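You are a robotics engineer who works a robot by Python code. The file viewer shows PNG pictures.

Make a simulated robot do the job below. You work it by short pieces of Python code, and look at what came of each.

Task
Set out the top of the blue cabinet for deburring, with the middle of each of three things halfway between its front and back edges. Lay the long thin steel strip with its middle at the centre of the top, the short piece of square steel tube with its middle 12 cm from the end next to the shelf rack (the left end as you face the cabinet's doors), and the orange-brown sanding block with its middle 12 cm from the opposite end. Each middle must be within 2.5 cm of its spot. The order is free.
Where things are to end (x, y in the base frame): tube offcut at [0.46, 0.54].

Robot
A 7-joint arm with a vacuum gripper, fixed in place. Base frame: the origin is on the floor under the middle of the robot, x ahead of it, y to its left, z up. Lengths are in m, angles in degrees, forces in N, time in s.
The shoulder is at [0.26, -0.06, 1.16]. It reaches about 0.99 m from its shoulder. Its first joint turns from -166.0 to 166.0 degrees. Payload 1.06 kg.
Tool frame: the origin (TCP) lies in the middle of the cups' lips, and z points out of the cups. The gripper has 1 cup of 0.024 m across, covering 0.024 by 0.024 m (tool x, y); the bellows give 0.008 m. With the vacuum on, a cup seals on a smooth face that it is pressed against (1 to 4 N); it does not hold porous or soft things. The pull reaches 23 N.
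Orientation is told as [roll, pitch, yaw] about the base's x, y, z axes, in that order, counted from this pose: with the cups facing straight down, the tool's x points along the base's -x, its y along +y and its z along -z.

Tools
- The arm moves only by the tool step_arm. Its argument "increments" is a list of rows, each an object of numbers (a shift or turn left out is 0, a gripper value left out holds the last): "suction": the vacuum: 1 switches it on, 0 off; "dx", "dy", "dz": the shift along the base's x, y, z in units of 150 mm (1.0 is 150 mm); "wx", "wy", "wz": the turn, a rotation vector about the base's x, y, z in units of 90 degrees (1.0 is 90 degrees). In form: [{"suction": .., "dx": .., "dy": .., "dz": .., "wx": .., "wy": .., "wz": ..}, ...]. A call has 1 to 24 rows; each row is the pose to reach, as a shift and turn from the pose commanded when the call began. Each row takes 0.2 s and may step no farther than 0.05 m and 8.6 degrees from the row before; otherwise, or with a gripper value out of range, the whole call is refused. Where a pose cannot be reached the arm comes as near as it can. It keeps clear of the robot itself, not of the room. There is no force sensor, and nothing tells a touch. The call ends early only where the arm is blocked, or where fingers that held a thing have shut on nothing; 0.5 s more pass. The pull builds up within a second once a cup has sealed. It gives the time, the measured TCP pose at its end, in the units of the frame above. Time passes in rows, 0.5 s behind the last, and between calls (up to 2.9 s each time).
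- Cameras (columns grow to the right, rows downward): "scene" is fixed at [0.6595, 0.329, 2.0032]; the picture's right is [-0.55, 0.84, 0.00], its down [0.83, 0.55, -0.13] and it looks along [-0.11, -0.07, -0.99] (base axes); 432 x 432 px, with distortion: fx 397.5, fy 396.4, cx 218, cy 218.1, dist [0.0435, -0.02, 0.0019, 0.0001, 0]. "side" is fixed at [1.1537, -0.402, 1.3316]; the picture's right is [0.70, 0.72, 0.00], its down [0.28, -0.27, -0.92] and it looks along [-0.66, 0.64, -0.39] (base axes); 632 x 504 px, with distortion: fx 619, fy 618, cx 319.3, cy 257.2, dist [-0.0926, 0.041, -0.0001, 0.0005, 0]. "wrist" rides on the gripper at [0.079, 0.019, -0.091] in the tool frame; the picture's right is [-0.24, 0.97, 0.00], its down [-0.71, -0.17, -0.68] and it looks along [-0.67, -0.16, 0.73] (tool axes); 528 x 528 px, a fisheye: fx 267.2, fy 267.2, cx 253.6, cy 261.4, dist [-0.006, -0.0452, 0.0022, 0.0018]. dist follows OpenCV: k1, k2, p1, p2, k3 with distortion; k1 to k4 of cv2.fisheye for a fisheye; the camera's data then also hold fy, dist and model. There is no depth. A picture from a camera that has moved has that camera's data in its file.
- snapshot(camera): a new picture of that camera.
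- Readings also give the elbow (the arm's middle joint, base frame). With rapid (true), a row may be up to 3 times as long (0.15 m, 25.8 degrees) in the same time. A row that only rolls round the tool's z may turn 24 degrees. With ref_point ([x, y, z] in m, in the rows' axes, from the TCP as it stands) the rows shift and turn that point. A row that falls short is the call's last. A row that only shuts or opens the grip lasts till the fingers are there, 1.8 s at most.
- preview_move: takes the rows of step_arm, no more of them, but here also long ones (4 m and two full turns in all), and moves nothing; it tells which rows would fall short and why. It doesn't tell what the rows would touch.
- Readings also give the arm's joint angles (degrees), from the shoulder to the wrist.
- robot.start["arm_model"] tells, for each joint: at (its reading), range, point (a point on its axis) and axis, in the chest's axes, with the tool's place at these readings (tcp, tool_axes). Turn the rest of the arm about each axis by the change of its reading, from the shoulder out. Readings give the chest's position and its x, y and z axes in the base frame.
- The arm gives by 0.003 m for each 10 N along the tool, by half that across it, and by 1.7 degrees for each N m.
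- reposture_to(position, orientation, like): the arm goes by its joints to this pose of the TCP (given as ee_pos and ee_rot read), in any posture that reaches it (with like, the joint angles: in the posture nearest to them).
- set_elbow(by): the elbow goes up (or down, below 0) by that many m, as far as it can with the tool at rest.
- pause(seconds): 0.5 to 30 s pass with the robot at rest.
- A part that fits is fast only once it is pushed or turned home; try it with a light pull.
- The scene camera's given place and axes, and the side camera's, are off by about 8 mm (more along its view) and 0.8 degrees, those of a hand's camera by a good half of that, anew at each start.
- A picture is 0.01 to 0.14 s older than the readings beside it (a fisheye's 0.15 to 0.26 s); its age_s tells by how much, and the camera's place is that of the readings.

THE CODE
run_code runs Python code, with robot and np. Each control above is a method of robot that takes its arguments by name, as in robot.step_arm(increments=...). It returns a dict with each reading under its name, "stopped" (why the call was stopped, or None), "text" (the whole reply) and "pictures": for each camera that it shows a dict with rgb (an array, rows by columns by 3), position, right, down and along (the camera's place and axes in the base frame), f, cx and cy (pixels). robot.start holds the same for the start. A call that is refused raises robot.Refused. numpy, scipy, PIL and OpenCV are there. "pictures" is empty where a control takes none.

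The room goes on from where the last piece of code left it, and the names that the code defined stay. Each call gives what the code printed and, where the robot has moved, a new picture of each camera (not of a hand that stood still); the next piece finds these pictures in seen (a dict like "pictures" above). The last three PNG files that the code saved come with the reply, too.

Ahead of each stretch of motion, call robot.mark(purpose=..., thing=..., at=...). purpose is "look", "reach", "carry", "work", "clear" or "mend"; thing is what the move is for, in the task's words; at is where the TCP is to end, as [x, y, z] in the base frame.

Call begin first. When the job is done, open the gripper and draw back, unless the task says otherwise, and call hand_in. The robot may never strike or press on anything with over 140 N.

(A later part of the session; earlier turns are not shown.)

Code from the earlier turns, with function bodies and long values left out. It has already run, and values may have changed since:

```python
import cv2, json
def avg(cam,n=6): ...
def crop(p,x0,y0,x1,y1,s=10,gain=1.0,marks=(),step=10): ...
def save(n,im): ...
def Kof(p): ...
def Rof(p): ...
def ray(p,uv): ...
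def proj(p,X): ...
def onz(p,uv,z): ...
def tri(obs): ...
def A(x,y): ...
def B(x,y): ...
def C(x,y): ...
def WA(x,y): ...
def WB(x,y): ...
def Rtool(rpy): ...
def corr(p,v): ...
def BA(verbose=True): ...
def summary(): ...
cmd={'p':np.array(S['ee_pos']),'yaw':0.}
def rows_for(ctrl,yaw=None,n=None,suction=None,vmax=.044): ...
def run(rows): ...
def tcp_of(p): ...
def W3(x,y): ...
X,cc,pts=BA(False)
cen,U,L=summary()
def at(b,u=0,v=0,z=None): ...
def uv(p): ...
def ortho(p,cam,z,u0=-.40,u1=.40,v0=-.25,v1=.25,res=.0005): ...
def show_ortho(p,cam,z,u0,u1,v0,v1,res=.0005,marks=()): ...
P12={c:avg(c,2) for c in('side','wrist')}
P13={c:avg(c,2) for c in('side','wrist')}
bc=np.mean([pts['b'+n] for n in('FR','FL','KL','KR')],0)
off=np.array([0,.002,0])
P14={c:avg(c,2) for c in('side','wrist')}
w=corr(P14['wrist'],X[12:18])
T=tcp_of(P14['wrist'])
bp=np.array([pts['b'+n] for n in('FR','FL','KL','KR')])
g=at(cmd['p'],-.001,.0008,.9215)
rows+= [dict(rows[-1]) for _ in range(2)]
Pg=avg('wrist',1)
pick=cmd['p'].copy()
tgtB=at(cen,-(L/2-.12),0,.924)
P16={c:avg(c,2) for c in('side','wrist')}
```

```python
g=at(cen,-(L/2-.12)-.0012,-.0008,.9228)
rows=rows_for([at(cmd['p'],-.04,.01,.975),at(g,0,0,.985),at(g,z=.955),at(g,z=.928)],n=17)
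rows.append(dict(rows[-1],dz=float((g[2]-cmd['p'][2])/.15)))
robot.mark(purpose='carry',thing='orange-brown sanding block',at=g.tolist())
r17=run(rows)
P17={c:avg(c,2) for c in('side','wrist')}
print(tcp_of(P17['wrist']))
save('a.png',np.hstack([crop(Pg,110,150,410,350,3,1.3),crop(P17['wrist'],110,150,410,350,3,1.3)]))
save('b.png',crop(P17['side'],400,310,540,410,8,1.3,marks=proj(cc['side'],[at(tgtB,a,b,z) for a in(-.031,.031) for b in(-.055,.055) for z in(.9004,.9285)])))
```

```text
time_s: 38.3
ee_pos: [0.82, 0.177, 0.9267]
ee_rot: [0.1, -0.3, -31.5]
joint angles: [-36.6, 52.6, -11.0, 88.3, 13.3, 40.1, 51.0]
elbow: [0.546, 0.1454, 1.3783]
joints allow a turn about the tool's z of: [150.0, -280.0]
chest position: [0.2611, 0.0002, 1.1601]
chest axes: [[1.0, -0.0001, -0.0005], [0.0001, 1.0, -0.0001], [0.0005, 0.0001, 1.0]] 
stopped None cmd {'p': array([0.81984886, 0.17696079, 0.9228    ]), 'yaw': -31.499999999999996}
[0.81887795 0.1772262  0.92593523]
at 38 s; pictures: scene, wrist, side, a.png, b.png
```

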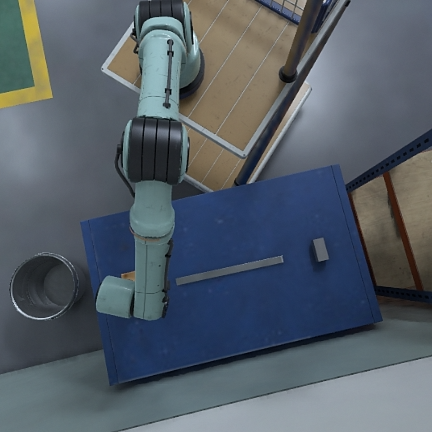

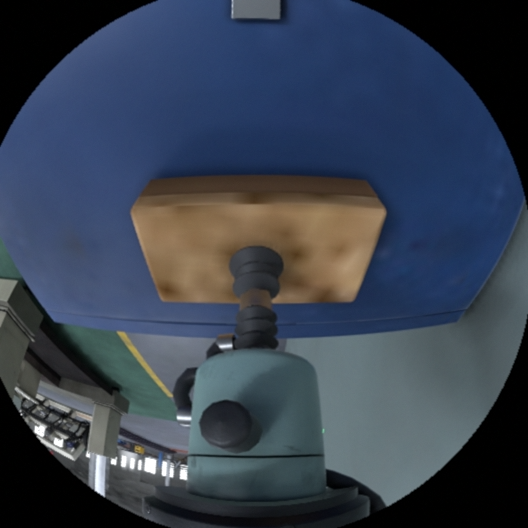

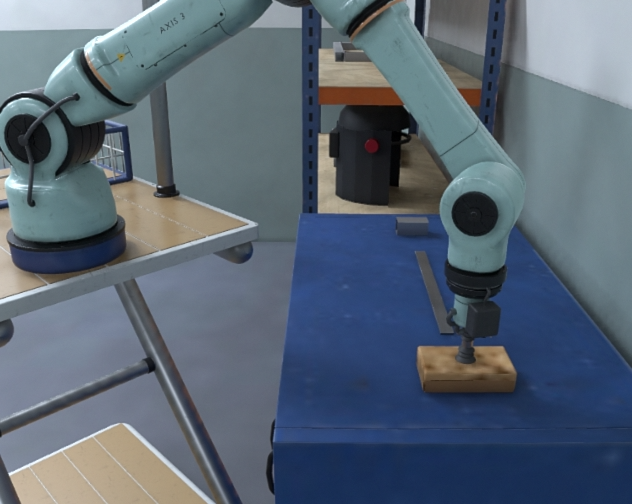

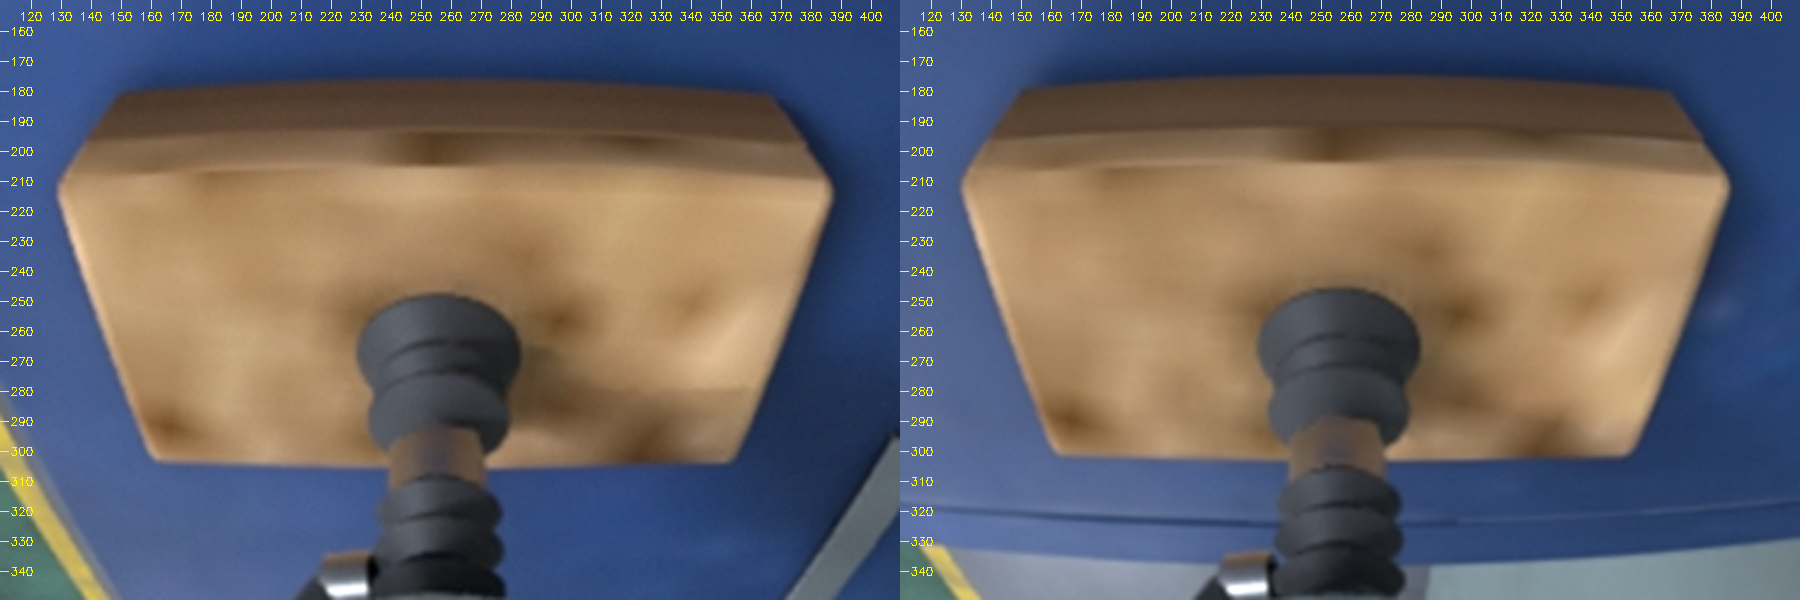

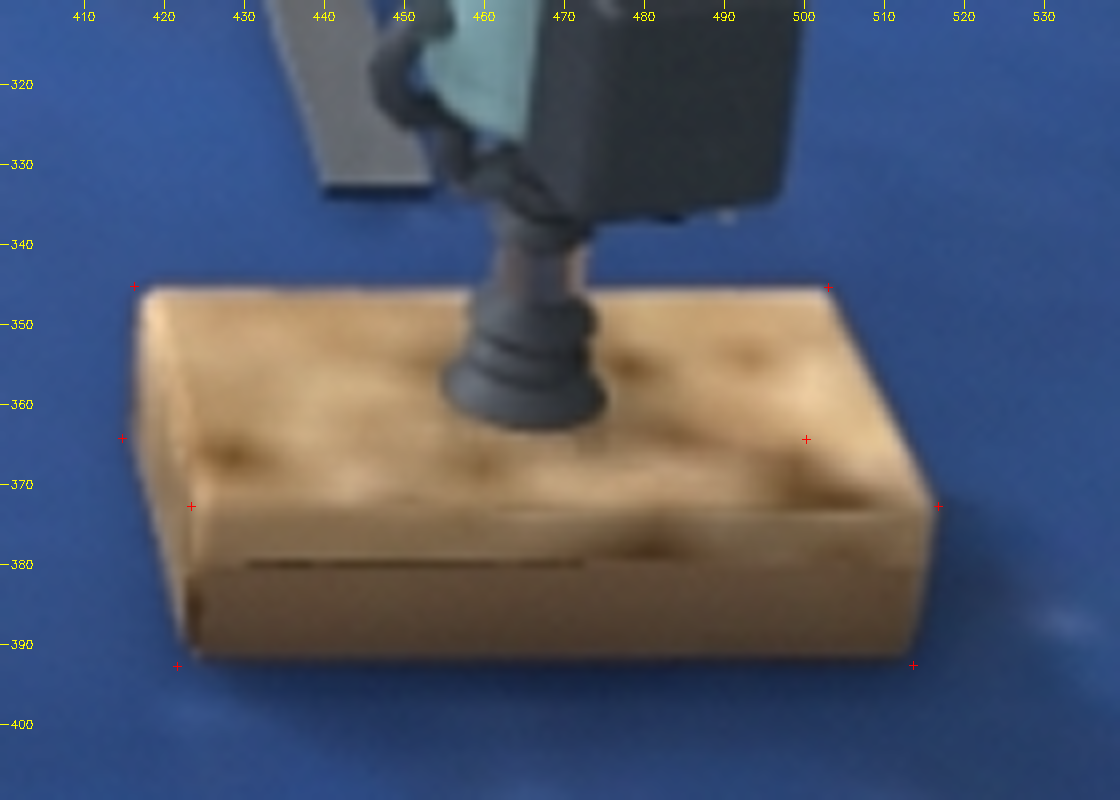

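```python
g=at(cmd['p'],-.02,-.15,1.08)
robot.mark(purpose='clear',thing='orange-brown sanding block',at=g.tolist())
rows=[{'suction':0}]*4+rows_for([at(cmd['p'],z=1.05),g],n=9,suction=0)
r18=run(rows)
PF={c:avg(c,4) for c in('side','scene')}
res=.001
def mid(z,u0,u1,cam='scene'):
    im=ortho(PF[cam],cc[cam],z,u0,u1,-.07,.07,res)
    m=(im[...,0]/(im[...,2]+1)>.68).astype(np.uint8)
    n,lab,st,ce=cv2.connectedComponentsWithStats(m); i=1+np.argmax(st[1:,4])
    u,v=u0+ce[i][0]*res,-.07+ce[i][1]*res
    return round(u,4),round(v,4),st[i,2:4]*res,at(cen,u,v)[:2].round(4)
print('want +-',L/2-.12)
print('strip',mid(.904,-.19,.19)); print('tube',mid(.915,.2,.32)); print('block',mid(.915,-.33,-.19))
mk=[(0,0),(L/2-.12,0),(.12-L/2,0)]+[(a*L/2,b*.224) for a in(-1,1) for b in(-1,1)]
save('a.png',show_ortho(PF['scene'],cc['scene'],.904,-.42,.42,-.27,.27,res=.0008,marks=mk))
```

```text
time_s: 42.3
ee_pos: [0.7277, 0.0586, 1.0821]
ee_rot: [0.0, -0.2, -31.4]
joint angles: [-36.2, 25.4, -17.2, 112.2, 10.3, 43.6, 44.5]
elbow: [0.4376, 0.0551, 1.5181]
joints allow a turn about the tool's z of: [170.0, -280.0]
chest position: [0.261, 0.0005, 1.1582]
chest axes: [[1.0, -0.0001, -0.0011], [0.0001, 1.0, -0.0001], [0.0011, 0.0001, 1.0]] 
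stopped None cmd {'p': array([0.72812338, 0.05660119, 1.08      ]), 'yaw': -31.499999999999996}
want +- 0.25390959398719726
strip (np.float64(0.0039), np.float64(0.0017), array([0.3  , 0.023]), array([0.6381, 0.3616]))
tube (np.float64(0.2572), np.float64(0.0021), array([0.031, 0.063]), array([0.459 , 0.5407]))
block (np.float64(-0.2544), np.float64(0.0016), array([0.071, 0.116]), array([0.821 , 0.1791]))
at 42 s; pictures: scene, wrist, side, a.png
```

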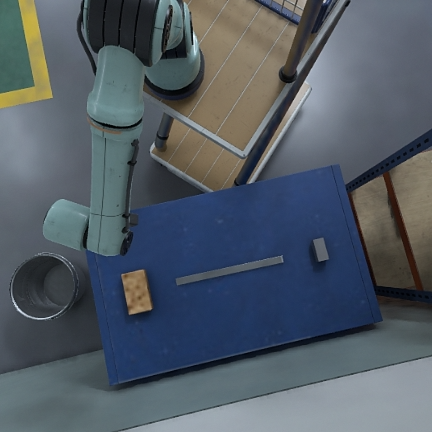

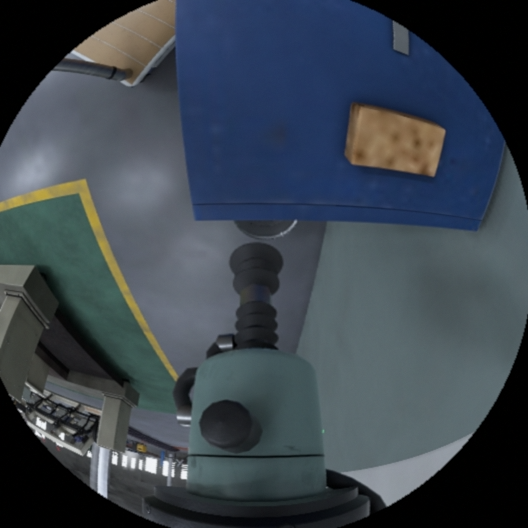

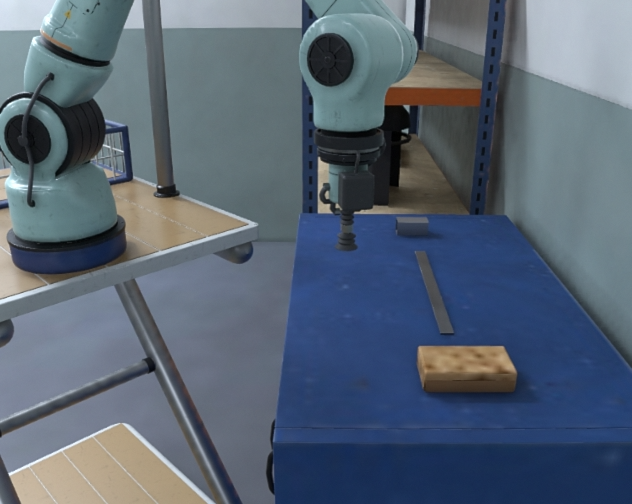

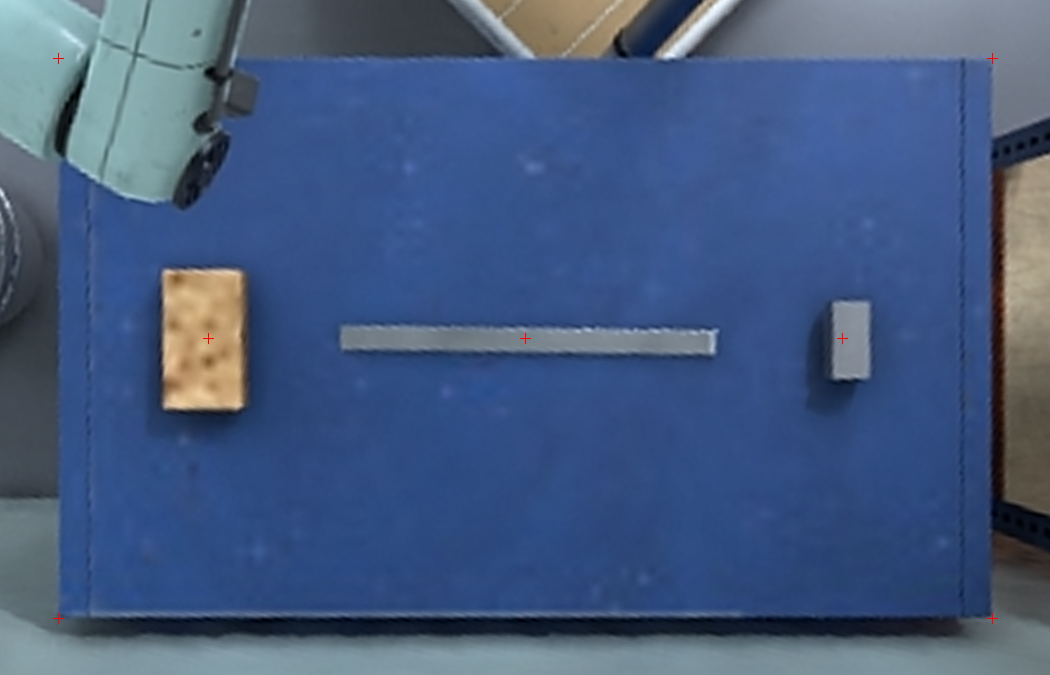

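Request:
hand_in()

```text
Handed in.
```

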